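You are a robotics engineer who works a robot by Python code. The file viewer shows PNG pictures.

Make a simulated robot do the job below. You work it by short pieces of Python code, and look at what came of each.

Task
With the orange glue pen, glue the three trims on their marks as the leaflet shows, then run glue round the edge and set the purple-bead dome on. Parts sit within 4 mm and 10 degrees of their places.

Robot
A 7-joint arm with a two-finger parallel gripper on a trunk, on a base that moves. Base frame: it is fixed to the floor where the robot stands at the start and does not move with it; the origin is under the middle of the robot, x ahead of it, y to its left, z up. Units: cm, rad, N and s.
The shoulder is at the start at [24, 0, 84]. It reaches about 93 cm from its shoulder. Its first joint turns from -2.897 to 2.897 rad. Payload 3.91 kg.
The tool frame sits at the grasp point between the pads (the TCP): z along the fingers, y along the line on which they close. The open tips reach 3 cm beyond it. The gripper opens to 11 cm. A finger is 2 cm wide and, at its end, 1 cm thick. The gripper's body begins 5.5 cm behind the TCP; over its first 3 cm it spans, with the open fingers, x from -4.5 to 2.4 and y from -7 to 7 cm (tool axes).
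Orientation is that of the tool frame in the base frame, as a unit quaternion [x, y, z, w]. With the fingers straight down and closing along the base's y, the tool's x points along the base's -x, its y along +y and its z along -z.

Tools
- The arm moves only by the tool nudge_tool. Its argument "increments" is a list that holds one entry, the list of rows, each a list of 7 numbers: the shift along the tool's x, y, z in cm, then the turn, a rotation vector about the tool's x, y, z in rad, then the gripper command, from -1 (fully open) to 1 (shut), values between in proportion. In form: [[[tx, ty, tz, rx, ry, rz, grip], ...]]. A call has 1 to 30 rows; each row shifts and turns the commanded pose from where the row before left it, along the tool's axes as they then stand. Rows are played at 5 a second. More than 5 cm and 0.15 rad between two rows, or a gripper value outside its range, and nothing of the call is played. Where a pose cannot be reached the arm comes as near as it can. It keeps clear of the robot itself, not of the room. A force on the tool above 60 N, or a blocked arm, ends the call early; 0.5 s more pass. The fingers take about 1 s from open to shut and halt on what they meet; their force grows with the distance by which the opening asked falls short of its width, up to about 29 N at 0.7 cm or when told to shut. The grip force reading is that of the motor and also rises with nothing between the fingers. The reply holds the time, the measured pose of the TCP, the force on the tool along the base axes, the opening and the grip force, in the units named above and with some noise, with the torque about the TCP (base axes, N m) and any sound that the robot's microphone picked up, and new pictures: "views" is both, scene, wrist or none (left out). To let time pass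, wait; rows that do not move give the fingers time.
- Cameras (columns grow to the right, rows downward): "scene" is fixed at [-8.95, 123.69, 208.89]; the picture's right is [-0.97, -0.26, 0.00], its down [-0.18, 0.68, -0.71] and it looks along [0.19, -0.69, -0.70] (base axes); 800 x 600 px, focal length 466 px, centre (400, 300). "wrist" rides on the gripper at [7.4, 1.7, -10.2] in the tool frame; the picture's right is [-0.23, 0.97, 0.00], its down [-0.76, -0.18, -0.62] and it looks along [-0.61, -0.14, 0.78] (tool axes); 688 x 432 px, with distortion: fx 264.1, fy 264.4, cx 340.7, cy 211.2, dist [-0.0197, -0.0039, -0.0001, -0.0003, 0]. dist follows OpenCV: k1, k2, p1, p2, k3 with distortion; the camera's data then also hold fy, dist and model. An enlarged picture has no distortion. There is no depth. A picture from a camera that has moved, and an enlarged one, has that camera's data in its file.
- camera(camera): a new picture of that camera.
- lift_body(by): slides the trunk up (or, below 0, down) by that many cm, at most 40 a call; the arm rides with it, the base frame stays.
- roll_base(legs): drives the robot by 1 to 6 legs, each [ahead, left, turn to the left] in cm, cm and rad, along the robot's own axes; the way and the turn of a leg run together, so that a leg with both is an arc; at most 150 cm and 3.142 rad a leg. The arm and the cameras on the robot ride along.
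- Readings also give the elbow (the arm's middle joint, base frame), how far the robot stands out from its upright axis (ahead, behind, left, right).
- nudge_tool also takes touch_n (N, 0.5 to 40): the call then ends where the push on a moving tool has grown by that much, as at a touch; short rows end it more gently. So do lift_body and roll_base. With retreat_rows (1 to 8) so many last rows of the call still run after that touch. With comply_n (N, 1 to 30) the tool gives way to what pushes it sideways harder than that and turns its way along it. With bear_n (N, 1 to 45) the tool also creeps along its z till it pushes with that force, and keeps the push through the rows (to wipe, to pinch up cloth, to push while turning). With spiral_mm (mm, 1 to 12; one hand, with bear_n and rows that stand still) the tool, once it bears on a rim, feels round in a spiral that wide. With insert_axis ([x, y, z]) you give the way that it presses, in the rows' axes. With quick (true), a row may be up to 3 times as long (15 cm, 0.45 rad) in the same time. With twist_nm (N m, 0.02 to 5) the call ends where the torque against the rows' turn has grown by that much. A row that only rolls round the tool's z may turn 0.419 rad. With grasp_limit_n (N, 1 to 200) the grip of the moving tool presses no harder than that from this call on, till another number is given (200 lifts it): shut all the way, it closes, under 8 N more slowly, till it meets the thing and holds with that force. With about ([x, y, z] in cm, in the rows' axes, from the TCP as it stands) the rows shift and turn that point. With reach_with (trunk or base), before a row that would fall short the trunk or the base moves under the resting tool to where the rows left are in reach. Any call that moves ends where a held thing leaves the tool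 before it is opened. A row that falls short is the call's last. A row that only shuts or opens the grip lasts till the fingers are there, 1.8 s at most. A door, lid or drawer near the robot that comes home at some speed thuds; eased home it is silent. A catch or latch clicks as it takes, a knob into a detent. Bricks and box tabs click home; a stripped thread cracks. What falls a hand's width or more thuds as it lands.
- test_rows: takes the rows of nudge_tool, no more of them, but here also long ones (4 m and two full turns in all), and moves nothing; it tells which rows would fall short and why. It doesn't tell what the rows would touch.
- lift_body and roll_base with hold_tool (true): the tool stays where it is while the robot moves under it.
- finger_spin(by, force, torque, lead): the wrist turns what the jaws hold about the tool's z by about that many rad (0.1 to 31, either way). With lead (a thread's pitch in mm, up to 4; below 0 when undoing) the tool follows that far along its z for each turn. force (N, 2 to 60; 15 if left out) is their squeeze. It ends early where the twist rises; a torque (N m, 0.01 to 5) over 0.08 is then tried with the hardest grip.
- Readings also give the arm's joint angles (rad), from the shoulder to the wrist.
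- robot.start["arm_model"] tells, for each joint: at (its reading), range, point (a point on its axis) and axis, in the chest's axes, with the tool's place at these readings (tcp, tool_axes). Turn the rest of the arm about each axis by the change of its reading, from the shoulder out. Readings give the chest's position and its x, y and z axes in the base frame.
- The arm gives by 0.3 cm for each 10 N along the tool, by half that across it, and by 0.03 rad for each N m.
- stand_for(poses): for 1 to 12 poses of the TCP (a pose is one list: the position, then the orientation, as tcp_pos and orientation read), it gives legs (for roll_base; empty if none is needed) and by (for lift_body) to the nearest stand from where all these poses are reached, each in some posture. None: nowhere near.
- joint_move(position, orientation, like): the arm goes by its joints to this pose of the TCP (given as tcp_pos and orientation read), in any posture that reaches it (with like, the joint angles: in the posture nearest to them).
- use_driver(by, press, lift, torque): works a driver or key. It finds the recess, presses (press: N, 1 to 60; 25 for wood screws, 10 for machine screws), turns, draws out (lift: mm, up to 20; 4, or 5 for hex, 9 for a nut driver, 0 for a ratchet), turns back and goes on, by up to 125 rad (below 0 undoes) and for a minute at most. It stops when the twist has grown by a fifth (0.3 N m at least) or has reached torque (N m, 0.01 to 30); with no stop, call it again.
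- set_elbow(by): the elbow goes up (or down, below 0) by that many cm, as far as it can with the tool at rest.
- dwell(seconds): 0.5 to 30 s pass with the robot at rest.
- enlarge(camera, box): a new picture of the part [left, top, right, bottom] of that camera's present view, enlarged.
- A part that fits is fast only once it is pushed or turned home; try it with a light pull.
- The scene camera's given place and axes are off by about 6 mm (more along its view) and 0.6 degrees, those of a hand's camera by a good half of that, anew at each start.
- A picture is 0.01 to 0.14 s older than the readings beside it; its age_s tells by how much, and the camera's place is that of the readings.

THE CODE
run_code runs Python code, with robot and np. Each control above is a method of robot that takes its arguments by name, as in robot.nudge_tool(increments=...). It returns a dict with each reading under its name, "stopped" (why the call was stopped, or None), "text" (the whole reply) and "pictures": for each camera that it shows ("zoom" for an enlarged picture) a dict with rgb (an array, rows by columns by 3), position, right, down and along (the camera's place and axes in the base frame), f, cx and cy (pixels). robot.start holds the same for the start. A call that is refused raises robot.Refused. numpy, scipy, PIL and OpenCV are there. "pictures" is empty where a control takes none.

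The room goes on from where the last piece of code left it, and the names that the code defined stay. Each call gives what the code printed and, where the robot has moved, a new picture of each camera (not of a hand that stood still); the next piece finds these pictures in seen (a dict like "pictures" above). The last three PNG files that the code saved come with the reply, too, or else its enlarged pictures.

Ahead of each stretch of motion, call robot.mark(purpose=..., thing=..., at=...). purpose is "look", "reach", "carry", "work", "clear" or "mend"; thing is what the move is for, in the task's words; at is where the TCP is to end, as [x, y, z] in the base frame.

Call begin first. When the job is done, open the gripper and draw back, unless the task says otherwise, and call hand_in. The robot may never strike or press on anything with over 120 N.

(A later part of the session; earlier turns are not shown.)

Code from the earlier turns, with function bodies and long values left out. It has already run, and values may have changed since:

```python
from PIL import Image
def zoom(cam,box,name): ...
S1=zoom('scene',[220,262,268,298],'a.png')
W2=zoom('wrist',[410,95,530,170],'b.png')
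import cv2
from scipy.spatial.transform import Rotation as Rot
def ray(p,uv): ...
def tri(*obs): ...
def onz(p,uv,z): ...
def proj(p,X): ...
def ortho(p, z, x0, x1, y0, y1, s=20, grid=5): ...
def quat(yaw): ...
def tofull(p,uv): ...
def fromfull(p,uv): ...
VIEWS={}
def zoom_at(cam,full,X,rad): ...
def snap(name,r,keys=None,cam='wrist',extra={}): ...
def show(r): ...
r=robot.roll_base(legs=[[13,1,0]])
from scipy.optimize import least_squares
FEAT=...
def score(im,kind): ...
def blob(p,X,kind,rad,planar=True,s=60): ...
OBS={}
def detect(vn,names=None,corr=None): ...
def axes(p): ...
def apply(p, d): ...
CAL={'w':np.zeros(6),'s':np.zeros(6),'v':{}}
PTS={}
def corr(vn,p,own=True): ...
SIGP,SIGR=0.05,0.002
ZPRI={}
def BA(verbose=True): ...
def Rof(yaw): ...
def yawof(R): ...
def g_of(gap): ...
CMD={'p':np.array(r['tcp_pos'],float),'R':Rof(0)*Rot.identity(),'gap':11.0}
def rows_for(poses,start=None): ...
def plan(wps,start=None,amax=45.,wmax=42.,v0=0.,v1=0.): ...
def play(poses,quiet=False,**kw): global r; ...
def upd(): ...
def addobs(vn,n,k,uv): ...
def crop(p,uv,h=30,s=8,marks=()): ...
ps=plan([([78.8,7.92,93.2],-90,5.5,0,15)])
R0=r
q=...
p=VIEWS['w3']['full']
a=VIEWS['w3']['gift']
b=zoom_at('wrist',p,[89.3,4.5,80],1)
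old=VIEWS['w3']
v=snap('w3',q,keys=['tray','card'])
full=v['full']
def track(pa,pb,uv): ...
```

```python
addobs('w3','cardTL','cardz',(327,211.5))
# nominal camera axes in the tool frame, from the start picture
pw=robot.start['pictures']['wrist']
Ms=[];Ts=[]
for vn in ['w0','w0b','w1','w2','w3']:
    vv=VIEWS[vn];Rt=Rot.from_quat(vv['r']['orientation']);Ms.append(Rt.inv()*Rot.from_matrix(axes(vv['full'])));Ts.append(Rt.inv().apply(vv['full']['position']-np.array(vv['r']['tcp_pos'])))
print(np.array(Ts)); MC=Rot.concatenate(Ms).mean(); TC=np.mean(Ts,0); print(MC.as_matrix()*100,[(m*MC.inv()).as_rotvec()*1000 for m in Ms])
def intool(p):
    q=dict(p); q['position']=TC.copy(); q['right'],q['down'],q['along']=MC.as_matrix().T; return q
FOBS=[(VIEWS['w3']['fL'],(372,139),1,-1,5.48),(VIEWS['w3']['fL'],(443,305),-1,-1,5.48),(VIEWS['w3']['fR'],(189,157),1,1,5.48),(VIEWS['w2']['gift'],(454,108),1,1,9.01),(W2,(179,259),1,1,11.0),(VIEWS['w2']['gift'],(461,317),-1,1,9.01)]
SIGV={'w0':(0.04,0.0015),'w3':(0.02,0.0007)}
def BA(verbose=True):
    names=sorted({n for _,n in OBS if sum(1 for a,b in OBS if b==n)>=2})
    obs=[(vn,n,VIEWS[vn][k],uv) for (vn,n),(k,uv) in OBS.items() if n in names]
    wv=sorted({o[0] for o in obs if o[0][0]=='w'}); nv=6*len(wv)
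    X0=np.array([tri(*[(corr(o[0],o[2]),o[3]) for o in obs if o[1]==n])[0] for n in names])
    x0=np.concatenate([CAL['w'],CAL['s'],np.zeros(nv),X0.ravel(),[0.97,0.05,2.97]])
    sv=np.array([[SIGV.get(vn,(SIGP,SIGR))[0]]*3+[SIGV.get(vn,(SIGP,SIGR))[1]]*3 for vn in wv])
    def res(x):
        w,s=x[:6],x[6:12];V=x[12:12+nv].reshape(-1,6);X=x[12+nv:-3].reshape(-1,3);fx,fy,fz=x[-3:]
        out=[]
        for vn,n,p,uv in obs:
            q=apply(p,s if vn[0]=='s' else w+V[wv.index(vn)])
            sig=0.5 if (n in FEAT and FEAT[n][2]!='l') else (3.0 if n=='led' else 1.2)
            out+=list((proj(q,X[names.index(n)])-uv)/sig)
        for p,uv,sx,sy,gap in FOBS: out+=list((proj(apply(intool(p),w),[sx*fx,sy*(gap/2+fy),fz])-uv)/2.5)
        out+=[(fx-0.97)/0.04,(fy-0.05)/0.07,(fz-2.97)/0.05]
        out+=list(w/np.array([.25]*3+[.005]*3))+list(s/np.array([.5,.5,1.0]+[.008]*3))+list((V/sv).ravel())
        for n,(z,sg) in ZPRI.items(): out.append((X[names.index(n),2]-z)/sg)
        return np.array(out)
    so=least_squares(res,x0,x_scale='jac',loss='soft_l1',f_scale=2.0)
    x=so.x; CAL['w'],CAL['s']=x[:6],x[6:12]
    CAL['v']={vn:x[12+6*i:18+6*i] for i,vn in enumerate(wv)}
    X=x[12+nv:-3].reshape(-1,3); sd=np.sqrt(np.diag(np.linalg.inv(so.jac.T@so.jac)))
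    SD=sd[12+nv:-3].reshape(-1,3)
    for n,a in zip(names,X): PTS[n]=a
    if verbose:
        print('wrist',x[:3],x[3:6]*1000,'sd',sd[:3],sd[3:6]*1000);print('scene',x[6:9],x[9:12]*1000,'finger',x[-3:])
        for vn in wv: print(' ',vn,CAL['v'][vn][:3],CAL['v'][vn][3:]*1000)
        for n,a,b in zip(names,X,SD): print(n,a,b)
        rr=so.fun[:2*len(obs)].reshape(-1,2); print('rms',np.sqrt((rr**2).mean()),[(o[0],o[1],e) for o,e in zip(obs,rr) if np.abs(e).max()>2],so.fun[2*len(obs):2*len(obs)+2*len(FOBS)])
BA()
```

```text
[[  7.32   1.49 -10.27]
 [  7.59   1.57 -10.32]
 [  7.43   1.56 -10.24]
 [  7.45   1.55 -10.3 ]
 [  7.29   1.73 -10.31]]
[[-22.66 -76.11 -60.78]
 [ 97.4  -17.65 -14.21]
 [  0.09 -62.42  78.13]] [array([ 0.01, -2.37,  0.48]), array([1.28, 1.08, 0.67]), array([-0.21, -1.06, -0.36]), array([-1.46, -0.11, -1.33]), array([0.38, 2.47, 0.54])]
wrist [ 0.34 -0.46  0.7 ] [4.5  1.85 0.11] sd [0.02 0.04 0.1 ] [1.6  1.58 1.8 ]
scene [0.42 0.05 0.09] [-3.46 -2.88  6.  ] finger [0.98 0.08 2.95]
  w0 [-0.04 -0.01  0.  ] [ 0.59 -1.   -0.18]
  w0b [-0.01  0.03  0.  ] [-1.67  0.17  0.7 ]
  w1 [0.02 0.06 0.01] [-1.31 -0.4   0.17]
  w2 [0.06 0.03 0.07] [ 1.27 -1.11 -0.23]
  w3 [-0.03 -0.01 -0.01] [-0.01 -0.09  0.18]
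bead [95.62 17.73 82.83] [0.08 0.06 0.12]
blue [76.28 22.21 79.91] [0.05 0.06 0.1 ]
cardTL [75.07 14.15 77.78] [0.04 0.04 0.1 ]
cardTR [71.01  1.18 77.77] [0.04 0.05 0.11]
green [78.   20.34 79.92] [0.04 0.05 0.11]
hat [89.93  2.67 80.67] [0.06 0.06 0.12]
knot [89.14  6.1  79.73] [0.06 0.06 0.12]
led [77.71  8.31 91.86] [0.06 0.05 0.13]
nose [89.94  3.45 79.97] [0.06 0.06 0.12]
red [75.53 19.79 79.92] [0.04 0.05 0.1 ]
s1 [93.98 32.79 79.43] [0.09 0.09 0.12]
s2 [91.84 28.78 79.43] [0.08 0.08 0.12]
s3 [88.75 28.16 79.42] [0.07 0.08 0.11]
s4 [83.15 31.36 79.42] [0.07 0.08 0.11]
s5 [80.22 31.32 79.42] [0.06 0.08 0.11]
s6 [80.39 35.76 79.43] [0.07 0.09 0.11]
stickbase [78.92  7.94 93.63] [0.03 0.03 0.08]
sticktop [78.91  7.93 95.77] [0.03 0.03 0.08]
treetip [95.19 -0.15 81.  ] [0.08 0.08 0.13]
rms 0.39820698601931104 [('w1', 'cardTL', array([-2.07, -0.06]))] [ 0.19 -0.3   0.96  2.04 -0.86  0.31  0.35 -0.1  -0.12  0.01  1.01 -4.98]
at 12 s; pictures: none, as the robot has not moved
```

```python
FOBS.pop(); BA(False); print(CAL['w'],PTS['stickbase'],PTS['green'])
def toolpose(p,vn=None):
    """tool pose implied by a wrist picture's camera pose"""
    q=p if vn is None else apply(p,CAL['v'].get(vn,np.zeros(6)))
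    R=Rot.from_matrix(axes(q))*MC.inv(); return q['position']-R.apply(TC),R
def draw(p,polys,col=(0,255,255),im=None,s=1):
    im=(p['rgb'].copy() if s==1 else cv2.resize(p['rgb'],None,fx=s,fy=s,interpolation=cv2.INTER_CUBIC)) if im is None else im
    for P in polys:
        uv=(proj(p,np.array(P))+0.5)*s-0.5; cv2.polylines(im,[np.round(uv*16).astype(np.int32)],False,col,1,cv2.LINE_AA,4)
    return im
def circ(c,rad,z=None,n=48):
    a=np.linspace(0,2*np.pi,n); return np.stack([c[0]+rad*np.cos(a),c[1]+rad*np.sin(a),np.full(n,c[2] if z is None else z)],1)
def fingers(T,R,gap):
    out=[]
    for s in(1,-1):
        a,b=s*gap/2,s*(gap/2+1)
        for z in (3,1): out.append(T+R.apply([[1,a,z],[1,b,z],[-1,b,z],[-1,a,z],[1,a,z]]))
        for x in(1,-1):
            for y in(a,b): out.append(T+R.apply([[x,y,3],[x,y,1]]))
    return out
T,R=toolpose(VIEWS['w3']['full'],'w3'); print(T,(R*Rof(-90).inv()).as_rotvec()*1000)
sp=corr('s',zoom('scene',[234,256,302,307],None))
c=PTS['stickbase']
im=draw(sp,fingers(T,R,5.47)); im=draw(sp,[circ(c,1.25,z) for z in(90.4,86.3)]+[circ(c,1.75,84.8),circ(c,3.5,78.3)],(255,0,255),im)
Image.fromarray(im).save('a.png')
wp=corr('w1',VIEWS['w1']['penz']); im=draw(wp,[circ(c,1.25,z) for z in(90.4,86.3)]+[circ(c,1.75,84.8),circ(c,3.5,78.3)],(255,0,255))
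v=VIEWS['w3']; v['stand']=zoom_at('wrist',v['full'],[78.9,7.9,85],4.5)
wp=corr('w3',v['stand']); im2=draw(wp,[circ(c,1.25,z) for z in(90.4,86.3)]+[circ(c,1.75,84.8),circ(c,3.5,78.3)],(255,0,255))
Image.fromarray(np.vstack([im,im2])).save('b.png')
```

```text
[ 0.36 -0.43  0.67  0.    0.    0.  ] [78.92  7.93 93.67] [78.03 20.34 79.96]
[78.86  8.07 93.12] [ 2.47 -8.11  2.18]
at 12 s; pictures: a.png, b.png
```

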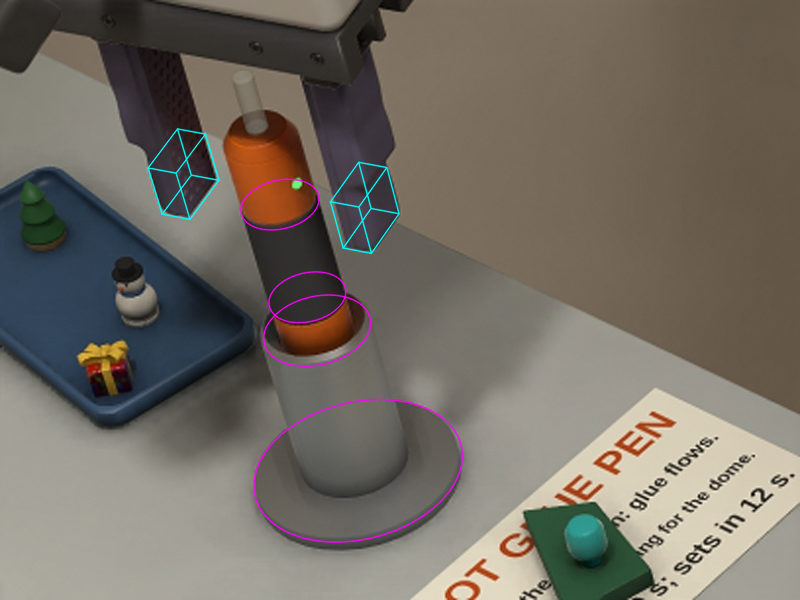

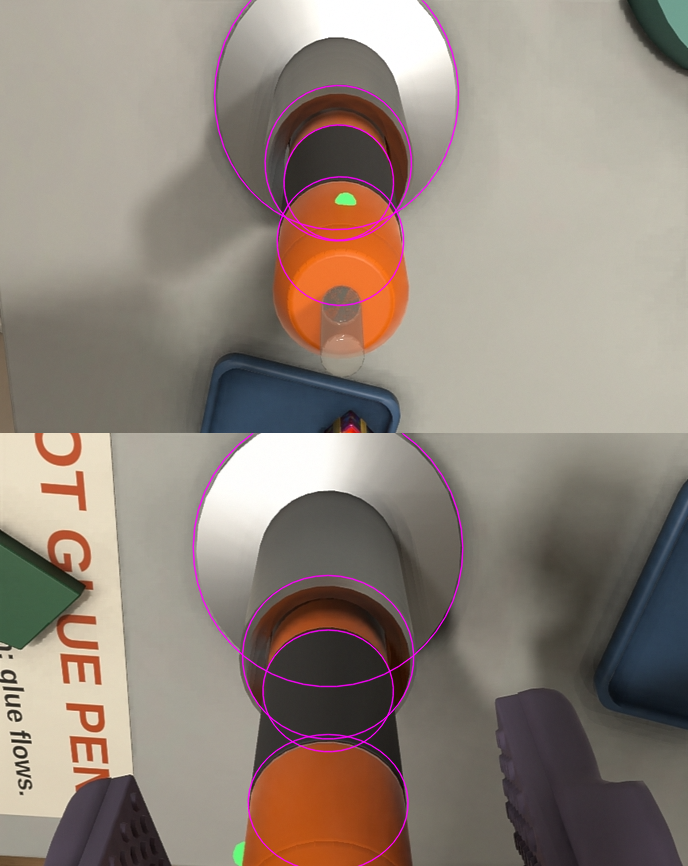

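```python
PEN=np.array([78.92,7.93,91.2])
CMD['p'],CMD['R']=T.copy(),R
ps=plan([(PEN,-90,3.6,0,8)])
ps+=[(PEN,Rof(-90),1.7)]
play(ps)
def where(name=None,keys=[],extra={}):
    v=snap(name or 'tmp',r,keys=keys+list(extra),extra=extra); T,R=toolpose(v['full'])
    print('   cam-tcp',T,'err',T-CMD['p'],'mrad',np.round((R*CMD['R'].inv()).as_rotvec()*1000,1),'age',v['full']['age_s']); return v,T,R
v,T,R=where('w4',extra={'gift':([89.3,4.5,80],1),'tree':([93.5,0.5,80],1),'penz':([78.9,7.9,94],2.2),'cardz':(PTS['cardTL'],1),'stand':([78.9,7.9,85],4.5)})
Image.fromarray(np.vstack([v['penz']['rgb'],v['stand']['rgb']])).save('a.png')
sp=corr('s',zoom('scene',[234,256,302,307],None)); Image.fromarray(draw(sp,fingers(T,R,r['finger_gap']))).save('b.png')
```

```text
t 13.8 rows 4 tcp [78.79, 7.8, 91.31] err [-0.13 -0.13  0.11] mrad [-1.  1. -6.] F [0.5, 0.2, 0.3] gap 2.31 22.8 elbow [61.92, -23.46, 117.92] stopped None
   cam-tcp [78.91  7.68 91.33] err [-0.01 -0.25  0.13] mrad [ 0.1  1.1 -6.3] age 0.021
at 14 s; pictures: scene, wrist, a.png, b.png
```

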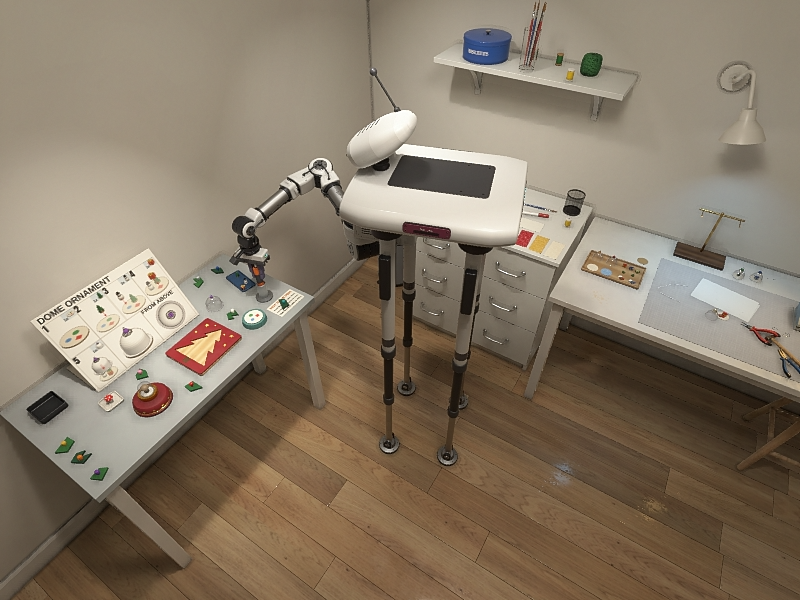

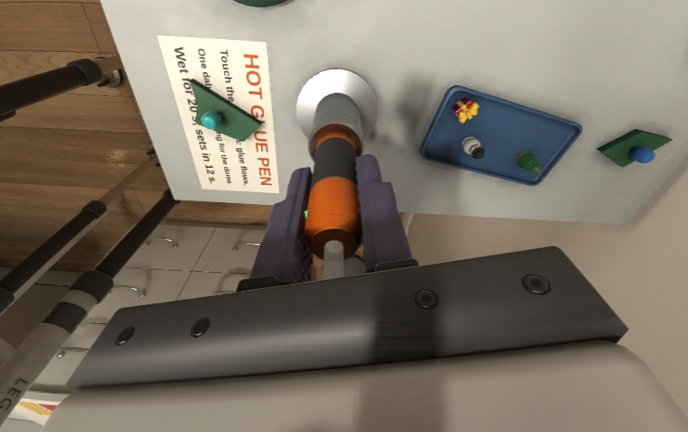

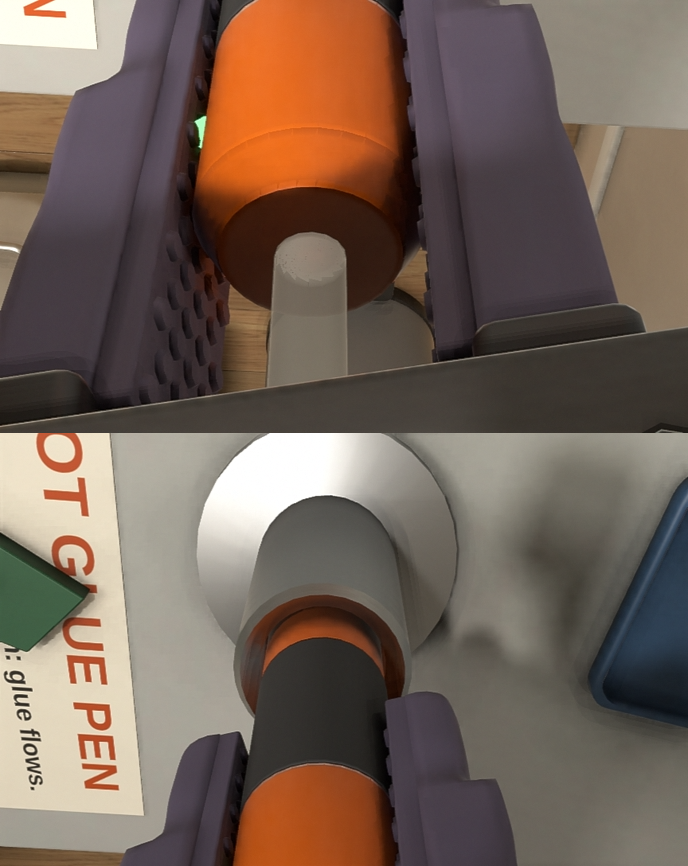

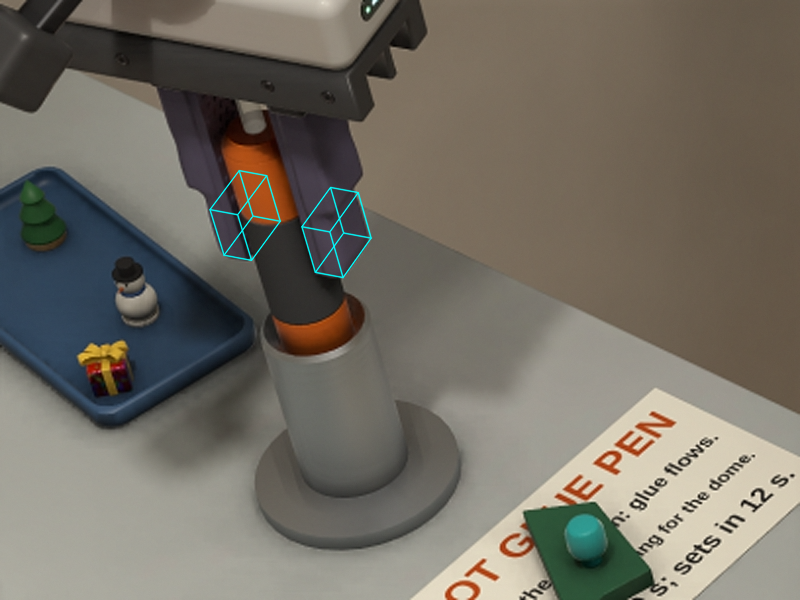

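```python
print('pred shift',proj(corr('w3',VIEWS['w3']['gift']),PTS['knot'])-proj(corr('w3',old['gift']),PTS['knot']))
for n,k in [('hat','gift'),('knot','gift'),('nose','gift'),('treetip','tree'),('cardTL','cardz')]:
    print(n,proj(corr('w4',v[k]),PTS[n]))
    g=proj(corr('w4',v[k]),PTS[n]); 
    a=cv2.cvtColor(VIEWS['w3'][k]['rgb'],cv2.COLOR_RGB2GRAY);b=cv2.cvtColor(v[k]['rgb'],cv2.COLOR_RGB2GRAY)
    nn,st,e=cv2.calcOpticalFlowPyrLK(a,b,np.float32([[OBS['w3',n][1]]]),np.float32([[g]]),winSize=(21,21),maxLevel=1,flags=cv2.OPTFLOW_USE_INITIAL_FLOW); print('   ',nn[0,0]); addobs('w4',n,k,nn[0,0])
# the commanded pose as summed from all rows so far
CMD['p']=np.array([78.8,7.92,93.2])+(PEN-np.array([78.86,8.07,93.12])); CMD['R']=Rot.from_rotvec(np.array([-2.47,8.11,-2.18])/1000)*Rof(-90)
GR0=(T.copy(),R); PENC=CMD['p'].copy(); PENR=CMD['R']
# keep the tilt correction of this yaw
TILT=Rot.from_rotvec([-0.0025,0.0075,0])
def tilt(ps,t=None): return [(p,(t or TILT)*Q,g) for p,Q,g in ps]
up=PENC+[0,0,9.0]
ps=tilt(plan([(up,-90,1.7,1.2,14),([78.0,17.5,100.3],-90,1.7,2.5,20),([78.0,20.1,97.5],-90,1.7,0,15)]))
for p,Q,g in ps: print(p)
print(robot.test_rows(increments=[rows_for(ps)])['text'])
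robot.mark(purpose='carry',thing='orange glue pen to the green mark',at=[78.0,20.1,93])
play(ps)
v,T,R=where('w5',keys=['base','card','tray','dome'],extra={'tip':([78.0,20.3,84.5],2.5),'stand':([78.9,7.9,84],3.5),'gift':([89.3,4.5,80],1),'tree':([93.5,0.5,80],1)})
print(v.keys())
Image.fromarray(np.vstack([v['base']['rgb'],v['tip']['rgb']])).save('a.png')
full=robot.camera(camera='scene')['pictures']['scene']; VIEWS['s5']={'tip':zoom_at('scene',full,[78,20.3,85],1)}
Image.fromarray(VIEWS['s5']['tip']['rgb']).save('b.png');Image.fromarray(v['stand']['rgb']).save('c.png')
```

```text
pred shift [ 0.89 -0.65]
hat [393.52 376.45]
    [390.97 386.76]
knot [324.99 128.69]
    [319.68 136.87]
nose [378.37 305.33]
    [372.4  313.62]
treetip [490.2  294.32]
    [477.86 297.88]
cardTL [304.12 227.15]
    [301.6  237.51]
[78.86  7.78 92.01]
[78.86  7.78 94.14]
[78.86  7.78 96.66]
[78.86  7.78 99.11]
[ 78.78   8.69 100.26]
[ 78.55  11.27 100.29]
[ 78.24  14.83 100.29]
[78.02 17.98 99.49]
[78.   19.6  98.03]
[78.  20.1 97.5]
every row is in reach
t 16.3 rows 10 tcp [77.95, 20.18, 97.48] err [-0.05  0.08 -0.02] mrad [-0. -5.  6.] F [-0.7, 0.4, -1.4] gap 2.25 22.9 elbow [68.19, -14.65, 118.16] stopped None
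   cam-tcp [78.13 20.1  97.52] err [ 0.13 -0.    0.02] mrad [ 2.2 -8.   2.2] age 0.037
dict_keys(['full', 'r', 'base', 'card', 'tray', 'dome', 'tip', 'stand', 'gift', 'tree'])
at 16 s; pictures: scene, wrist, a.png, b.png, c.png
```

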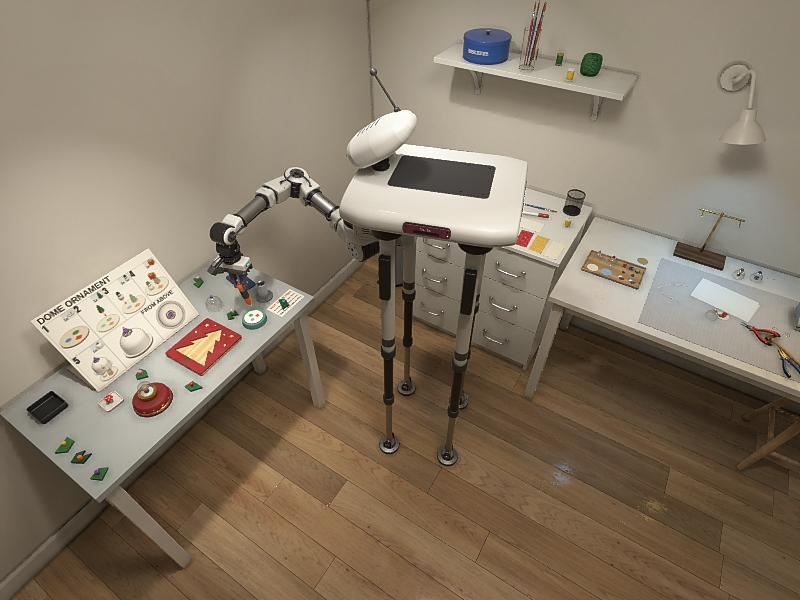

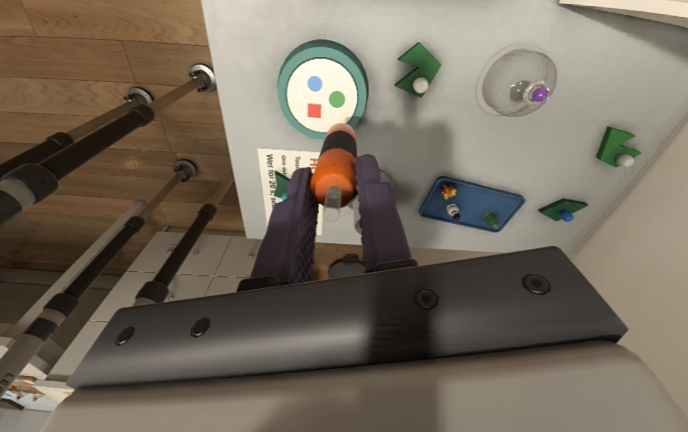

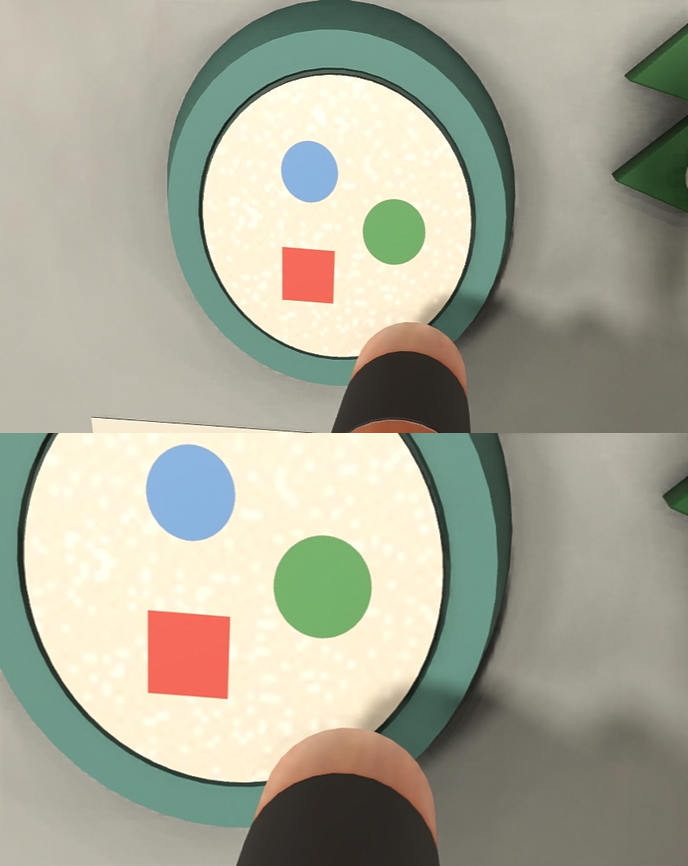

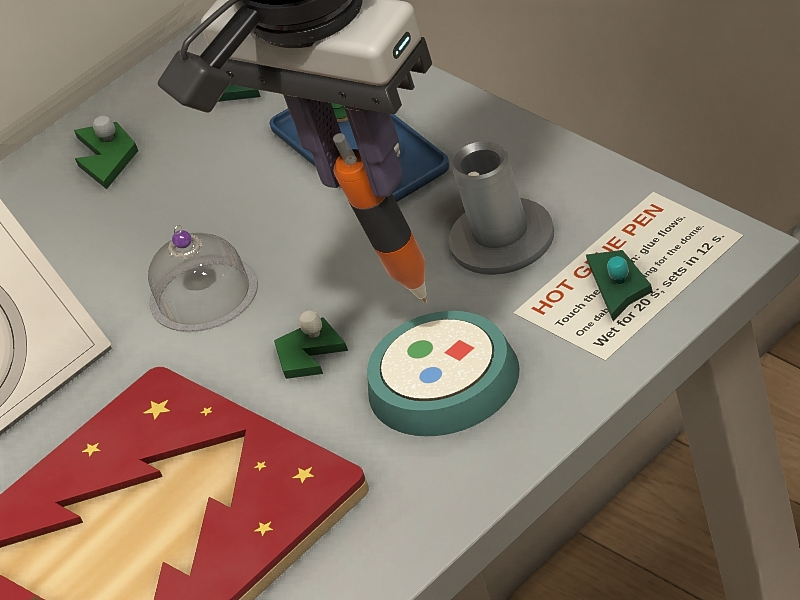

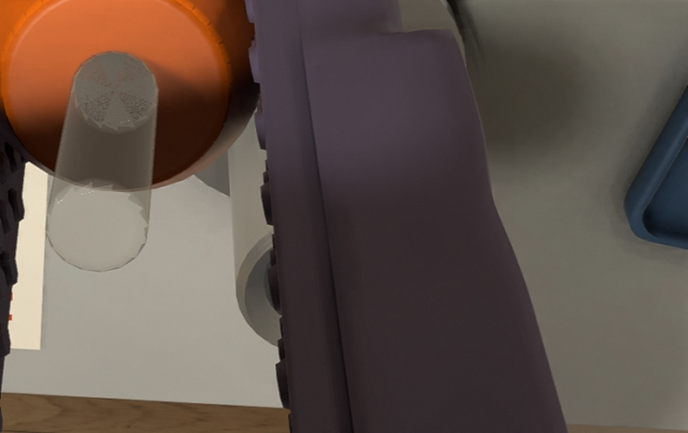

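```python
print(r['text'])
VIEWS['s5']['pen']=zoom('scene',[220,270,272,309],'a.png')
VIEWS['s5']['stand']=zoom('scene',[244,274,284,304],'b.png')
v=VIEWS['w5']; v['penw']=robot.enlarge(camera='wrist',box=[250,110,430,230])['pictures']['zoom']; Image.fromarray(v['penw']['rgb']).save('c.png')
```

```text
time_s: 16.3
tcp_pos: [77.95, 20.18, 97.48]
orientation: [0.705, 0.709, -0.002, 0.0]
force: [-0.7, 0.4, -1.4]
moment: [-0.01, 0.01, 0.0]
finger_gap: 2.25
finger_force: 22.9
joint angles: [0.567, 1.852, -1.492, 1.946, -1.281, 1.541, -0.187]
elbow: [68.19, -14.65, 118.16]
joints allow a turn about the tool's z of: [3.316, -2.793]
trunk travel left (down, up): [-59.5, 8.8]
robot x, y, heading: [13.07, 0.96, 0.006]
stands out: [70.6, 34.0, 34.0, 34.0]
chest position: [27.13, 1.05, 107.93]
chest axes: [[1.0, 0.0022, -0.0001], [-0.0022, 1.0, 0.0], [0.0001, 0.0, 1.0]]
at 16 s; pictures: a.png, b.png, c.png
```

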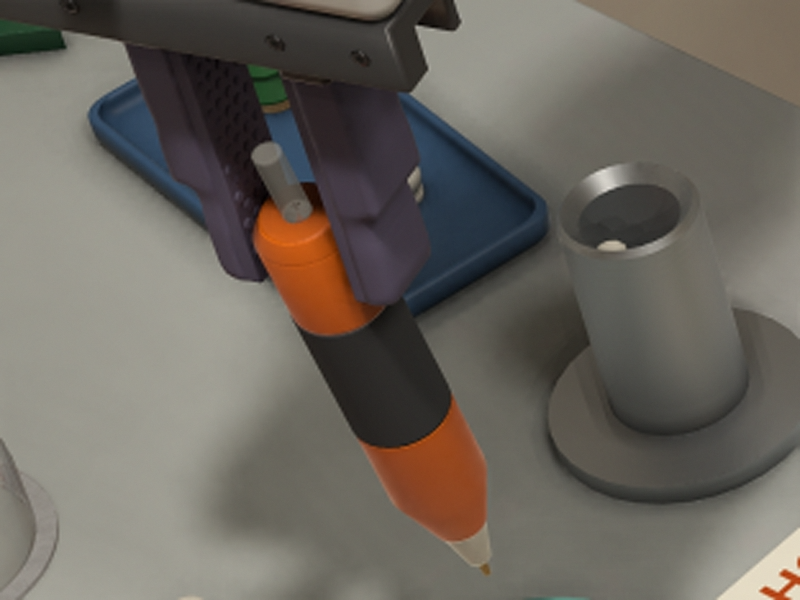

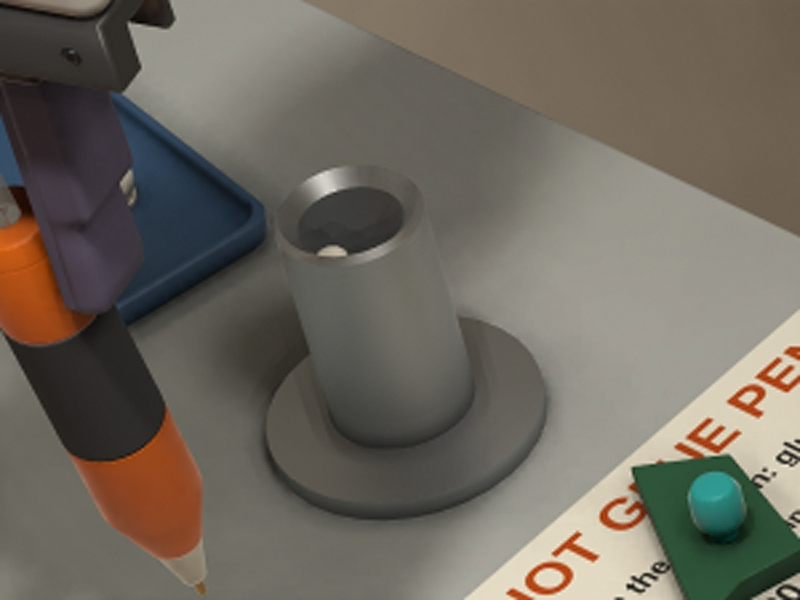

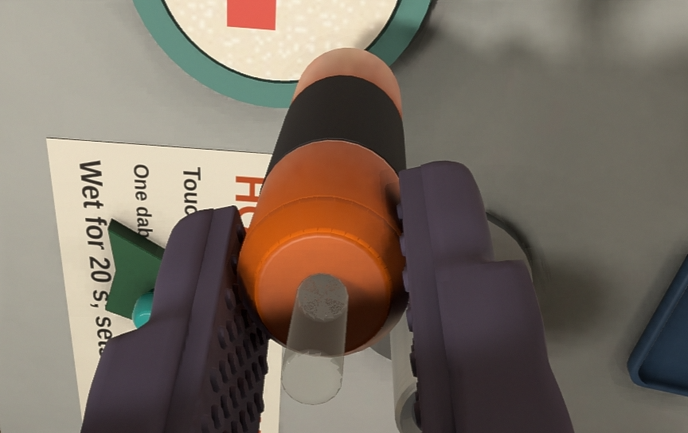

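```python
for k in [k for k in OBS if k[0]=='w4' and k[1] in('nose','treetip')]: OBS.pop(k)
upd(); detect('w5',['green','blue','red','bead'],corr)
addobs('w5','cardTL','penw',(46.5,138.5))
SIGV={}; SIGP,SIGR=0.08,0.002
BA()
v=VIEWS['w5']; sp=corr('s',VIEWS['s5']['pen']); wp=corr('w5',v['penw'])
T,R=toolpose(v['full'],'w5'); print('T',T,(R*Rof(-90).inv()).as_rotvec()*1000)
a,e=tri((sp,(297,209)),(wp,(322.5,297))); b,e2=tri((sp,(266,153)),(wp,(311,379))); print(a,e,b,e2,np.linalg.norm(a-b),(a-b)/np.linalg.norm(a-b))
print('in tool',R.inv().apply(a-T),R.inv().apply(b-T))
o,d=ray(sp,(488,575))
for z in np.arange(80,86,0.5):
    X=o+d*(z-o[2])/d[2]; print(X,'len',np.linalg.norm(X-a),(X-a)/np.linalg.norm(X-a),proj(wp,X))
c=[78.92,7.93,0]
Image.fromarray(draw(corr('s',VIEWS['s5']['stand']),[circ(c,1.7,85.2),circ(c,1.3,84.7),circ(c,3.45,78.3)],(255,0,255))).save('a.png')
```

```text
w5 green [393.59 232.11] area 1.98 [78.01 20.18 79.96]
w5 blue [309.09 171.72] area 1.53 [76.3  22.05 79.96]
w5 red [307.7  275.27] area 1.84 [75.55 19.64 79.96]
w5 bead [387.39 251.14] area 1.00 [95.67 17.47 82.88]
wrist [ 0.37 -0.44  0.58] [ 3.22 -0.18  1.29] sd [0.03 0.04 0.11] [1.82 1.77 2.  ]
scene [0.2  0.11 0.38] [-2.91 -2.14  7.63] finger [0.95 0.11 2.95]
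  w0 [-0.03 -0.03  0.02] [ 0.72 -0.71  0.07]
  w0b [-0.01  0.04  0.  ] [-1.03  0.34  0.6 ]
  w1 [ 0.01  0.06 -0.  ] [-0.73 -0.64 -0.01]
  w2 [-0.    0.05  0.08] [ 1.31 -0.62  0.35]
  w3 [-0.09  0.03 -0.03] [-1.37  0.28  1.03]
  w4 [-0.   -0.03 -0.02] [ 0.93 -0.57  0.28]
  w5 [-0.04 -0.06 -0.01] [-0.11  0.19 -2.21]
bead [95.55 17.65 83.01] [0.09 0.07 0.13]
blue [76.26 22.16 80.09] [0.06 0.06 0.12]
cardTL [75.02 14.15 77.94] [0.05 0.06 0.12]
cardTR [70.96  1.19 77.95] [0.06 0.07 0.13]
green [77.96 20.3  80.09] [0.05 0.06 0.12]
hat [89.86  2.63 80.85] [0.07 0.07 0.14]
knot [89.06  6.07 79.89] [0.07 0.07 0.14]
led [77.66  8.31 92.  ] [0.07 0.06 0.14]
nose [89.86  3.41 80.14] [0.08 0.07 0.14]
red [75.51 19.75 80.09] [0.05 0.06 0.12]
s1 [93.94 32.68 79.6 ] [0.1  0.1  0.14]
s2 [91.8  28.69 79.6 ] [0.09 0.08 0.14]
s3 [88.71 28.08 79.59] [0.08 0.08 0.13]
s4 [83.13 31.27 79.59] [0.08 0.09 0.13]
s5 [80.2  31.25 79.58] [0.07 0.09 0.13]
s6 [80.38 35.67 79.58] [0.08 0.1  0.13]
stickbase [78.85  7.94 93.76] [0.04 0.05 0.1 ]
sticktop [78.85  7.93 95.91] [0.04 0.05 0.1 ]
treetip [95.1  -0.19 81.16] [0.1  0.09 0.15]
rms 16.38575958913598 [('w5', 'cardTL', array([202.91,  12.2 ]))] [ 0.27  0.03  0.24 -0.01 -0.02  0.1   0.49 -0.28 -0.37 -0.15]
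T [78.11 20.16 97.49] [-0.17  0.71  4.02]
[78.11 20.58 96.6 ] [0.013571783817966233, 0.013571783817960554] [78.1  20.94 98.7 ] [0.016644847910644266, 0.016644847910652693] 2.128262729631961 [ 0.   -0.17 -0.99]
in tool [ 0.43 -0.    0.88] [ 0.78 -0.   -1.22]
[79.65 16.39 80.  ] len 17.19461819987645 [ 0.09 -0.24 -0.97] [419.12  83.57]
[79.31 16.81 80.5 ] len 16.584160034352955 [ 0.07 -0.23 -0.97] [405.77  79.28]
[78.96 17.23 81.  ] len 15.984336732683339 [ 0.05 -0.21 -0.98] [391.82  74.81]
[78.62 17.64 81.5 ] len 15.396391306272495 [ 0.03 -0.19 -0.98] [377.24  70.13]
[78.27 18.06 82.  ] len 14.821737329381799 [ 0.01 -0.17 -0.99] [361.98  65.23]
[77.93 18.48 82.5 ] len 14.261981538334297 [-0.01 -0.15 -0.99] [345.99  60.1 ]
[77.58 18.89 83.  ] len 13.718947666335819 [-0.04 -0.12 -0.99] [329.23  54.71]
[77.24 19.31 83.5 ] len 13.194700469385666 [-0.07 -0.1  -0.99] [311.62  49.06]
[76.89 19.72 84.  ] len 12.691568209454063 [-0.1  -0.07 -0.99] [293.1   43.12]
[76.55 20.14 84.5 ] len 12.212160926179934 [-0.13 -0.04 -0.99] [273.61  36.87]
[76.2  20.56 85.  ] len 11.759380642358689 [-0.16 -0.   -0.99] [253.07  30.27]
[75.86 20.97 85.5 ] len 11.336418280485136 [-0.2   0.03 -0.98] [231.38  23.31]
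at 16 s; pictures: a.png
```

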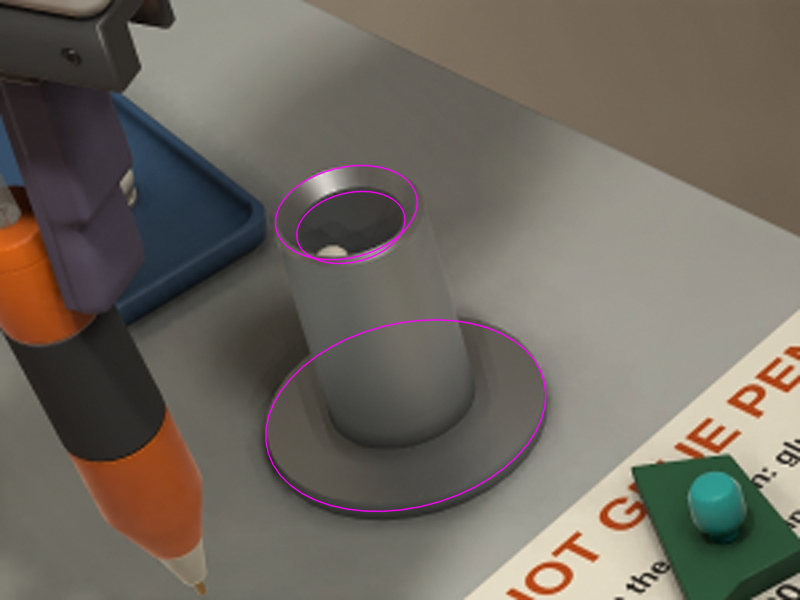

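```python
OBS.pop(('w5','cardTL')); BA(False); print(CAL['w'][:3],PTS['green'],PTS['stickbase'])
def g_of(gap): return round(float(np.clip(1-round(gap,2)/5.5,-1,1)),4)
sp=corr('s',VIEWS['s5']['pen']); wp=corr('w5',VIEWS['w5']['penw']); T,R=toolpose(VIEWS['w5']['full'],'w5')
a,_=tri((sp,(297,209)),(wp,(322.5,297))); o,d=ray(sp,(488,575)); n=R.apply([0,1,0]); tip=o+d*((a-o)@n)/(d@n)
PL=np.linalg.norm(tip-a); tipT=R.inv().apply(tip-T); uT=R.inv().apply(tip-a)/PL; print(T,a,tip,PL,tipT,uT)
def penpose(P,yaw=-90):
    ax=np.cross(uT,[0,0,1.]); Ry=Rot.from_rotvec(ax/max(np.linalg.norm(ax),1e-9)*np.arcsin(np.linalg.norm(ax)))
    Q=Rof(yaw)*Ry; return np.array(P)-Q.apply(tipT),Q
CMD['p']=np.array([78.08,20.12,97.5]); CMD['R']=Rof(-90)
G=PTS['green'].copy()
p1,Q1=penpose(G+[0,0,0.55]); tip0=CMD['p']+CMD['R'].apply(tipT)
ps=[]
for s in [0.12,0.4,0.7,0.92,1.0]:
    Q=CMD['R']*Rot.from_rotvec((CMD['R'].inv()*Q1).as_rotvec()*s); ps.append((tip0+(G+[0,0,0.55]-tip0)*s-Q.apply(tipT),Q,0.0))
print(p1,robot.test_rows(increments=[rows_for(ps)])['text'])
robot.mark(purpose='mend',thing='orange glue pen, upright over the green mark',at=[float(x) for x in p1])
play(ps)
v,T,R=where('w6',keys=['base','dome'],extra={'tip':(G,2.5)})
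v['penw']=robot.enlarge(camera='wrist',box=[250,110,430,230])['pictures']['zoom']
VIEWS['s6']={'pen':zoom('scene',[220,278,284,326],None),'tip':zoom('scene',[234,297,274,327],None)}
ax=[T+R.apply(tipT),T+R.apply(tipT-uT*PL)]
Image.fromarray(draw(corr('s',VIEWS['s6']['pen']),[ax])).save('a.png');Image.fromarray(np.vstack([draw(corr('w6',v['tip']),[ax]),v['penw']['rgb']])).save('b.png');Image.fromarray(VIEWS['s6']['tip']['rgb']).save('c.png');print(ax)
```

```text
[ 0.37 -0.43  0.6 ] [77.96 20.31 80.08] [78.86  7.95 93.77]
[78.1  20.16 97.48] [78.1  20.6  96.61] [78.1  18.27 82.24] 14.554152398411764 [-1.9   0.   15.24] [-0.16 -0.    0.99]
[77.96 19.74 95.98] every row is in reach
t 17.7 rows 5 tcp [77.92, 19.69, 95.95] err [-0.04 -0.05 -0.03] mrad [-4.  4. -2.] F [-0.5, -0.2, -0.3] gap 2.24 28.8 elbow [67.37, -17.99, 115.18] stopped None
   cam-tcp [78.08 19.44 95.86] err [ 0.12 -0.3  -0.12] mrad [-3.1  2.8 -5.1] age 0.037
[array([78.04, 19.96, 80.51]), array([78.08, 20.01, 95.06])]
at 18 s; pictures: scene, wrist, a.png, b.png, c.png
```

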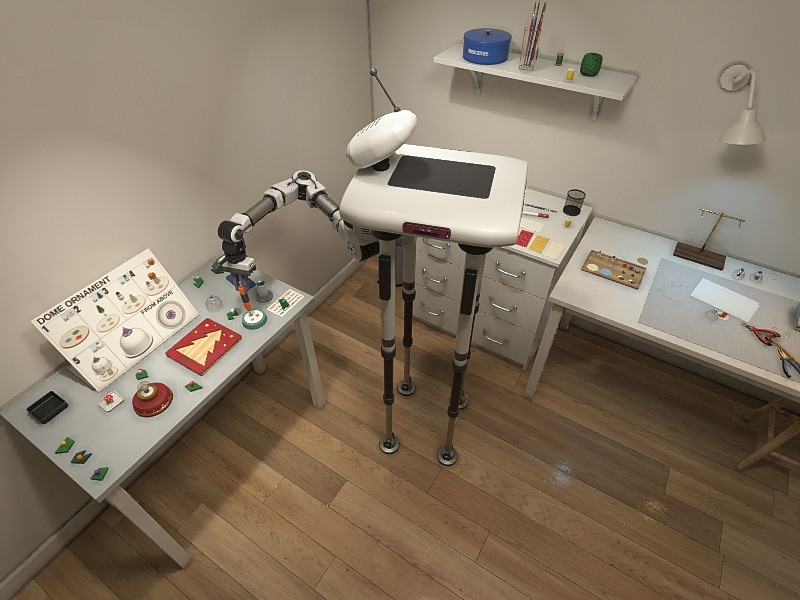

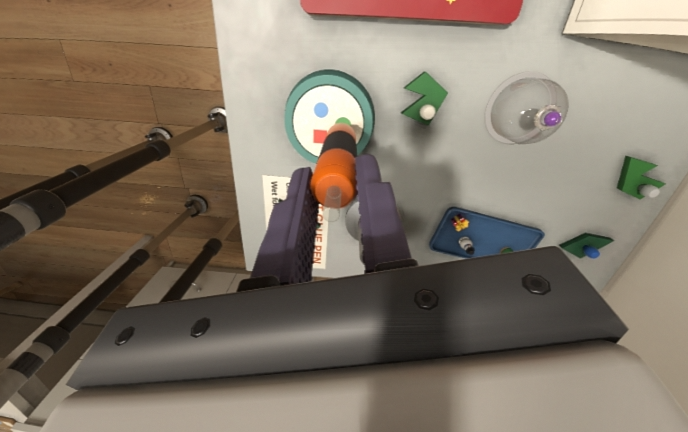

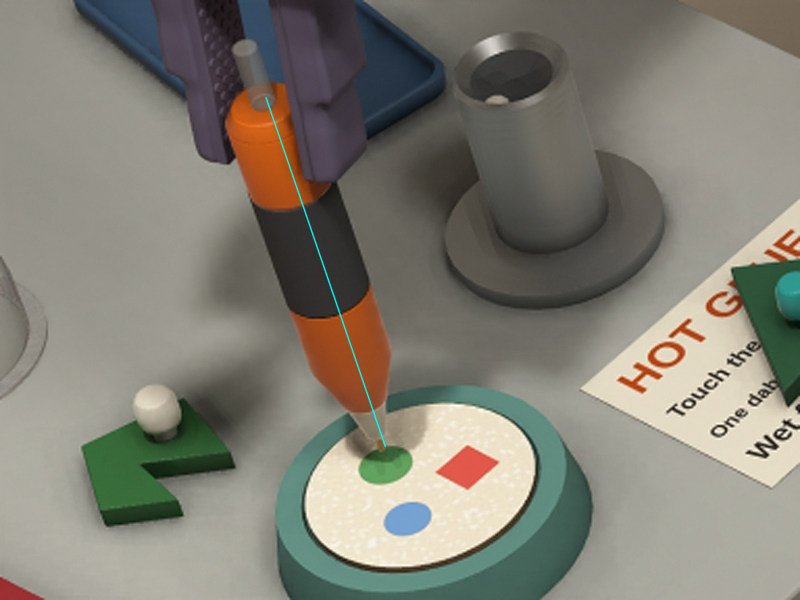

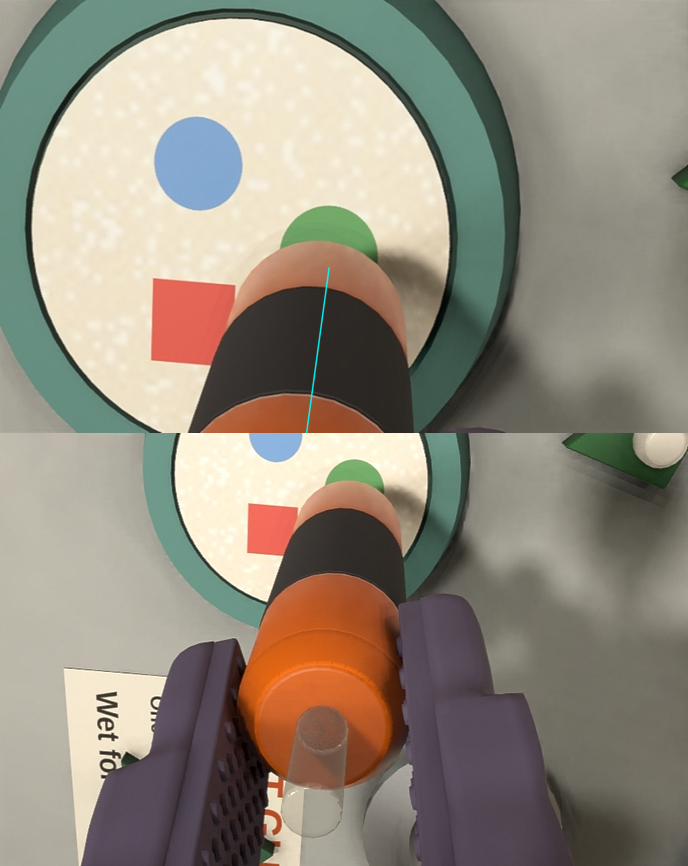

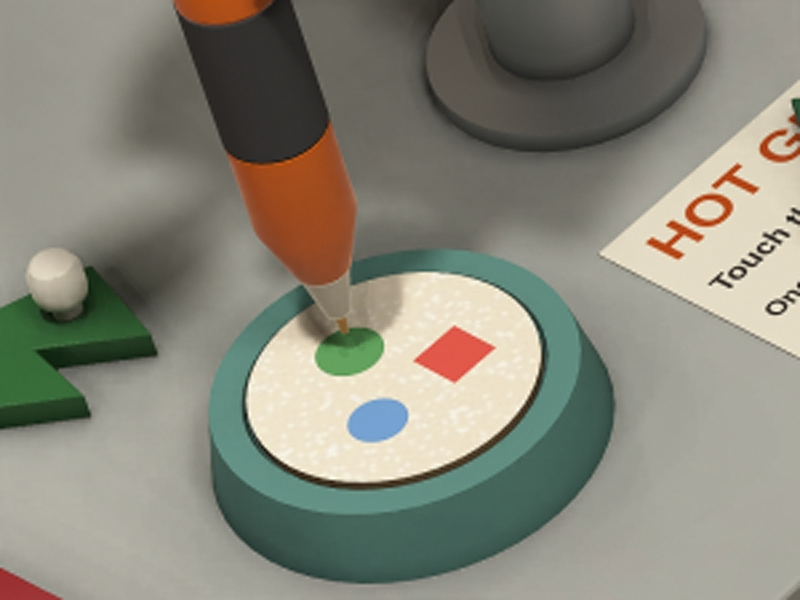

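```python
upd(); detect('w6',['blue','bead'],corr); addobs('w6','cardTL','penw',(64,668-433)); addobs('w5','cardTL','penw',(46.5,138.5))
print(proj(corr('w6',VIEWS['w6']['penw']),PTS['cardTL']),proj(corr('w5',VIEWS['w5']['penw']),PTS['cardTL']))
OBS.pop(('w6','cardTL'));OBS.pop(('w5','cardTL'))
v=VIEWS['w6']; v['gift']=zoom_at('wrist',v['full'],[89.3,4.5,80],1); v['cardz']=zoom_at('wrist',v['full'],PTS['cardTL'],1)
ims=[]
for vn,k,n in [('w5','gift','hat'),('w5','gift','knot'),('w5','tree','treetip'),('w6','gift','hat'),('w6','gift','knot')]:
    c=proj(corr(vn,VIEWS[vn][k]),PTS[n]); print(vn,n,c); ims.append(crop(VIEWS[vn][k],c,h=25,s=4))
Image.fromarray(np.hstack(ims)).save('a.png')
tt=PTS['treetip']; h=PTS['hat']
ims=[]
for vn,k in [('w3','tree'),('w2','tree')]:
    p=corr(vn,VIEWS[vn][k]); ims.append(draw(p,[circ(tt,0.7,78.2),circ(tt,0.8,78.55),circ(tt,0.66,79.4),circ(h,0.65,78.2),circ(h,0.52,80.4)],(255,0,255)))
Image.fromarray(np.vstack(ims)).save('b.png')
p=corr('s',S1); Image.fromarray(draw(p,[circ(tt,0.7,78.2),circ(tt,0.8,78.55),circ(tt,0.66,79.4),circ(h,0.65,78.2),circ(h,0.52,80.4)],(255,0,255),s=2)[250:1000,400:1250]).save('c.png')
```

```text
w6 blue [313.73 182.09] area 1.52 [76.33 21.9  80.08]
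w6 bead [391.26 251.86] area 0.98 [95.55 17.35 83.02]
[306.59 247.83] [290.6  154.51]
w5 hat [374.27 328.67]
w5 knot [326.36 183.43]
w5 treetip [435.38 289.47]
w6 hat [382.71 337.99]
w6 knot [322.81 179.08]
at 18 s; pictures: a.png, b.png, c.png
```

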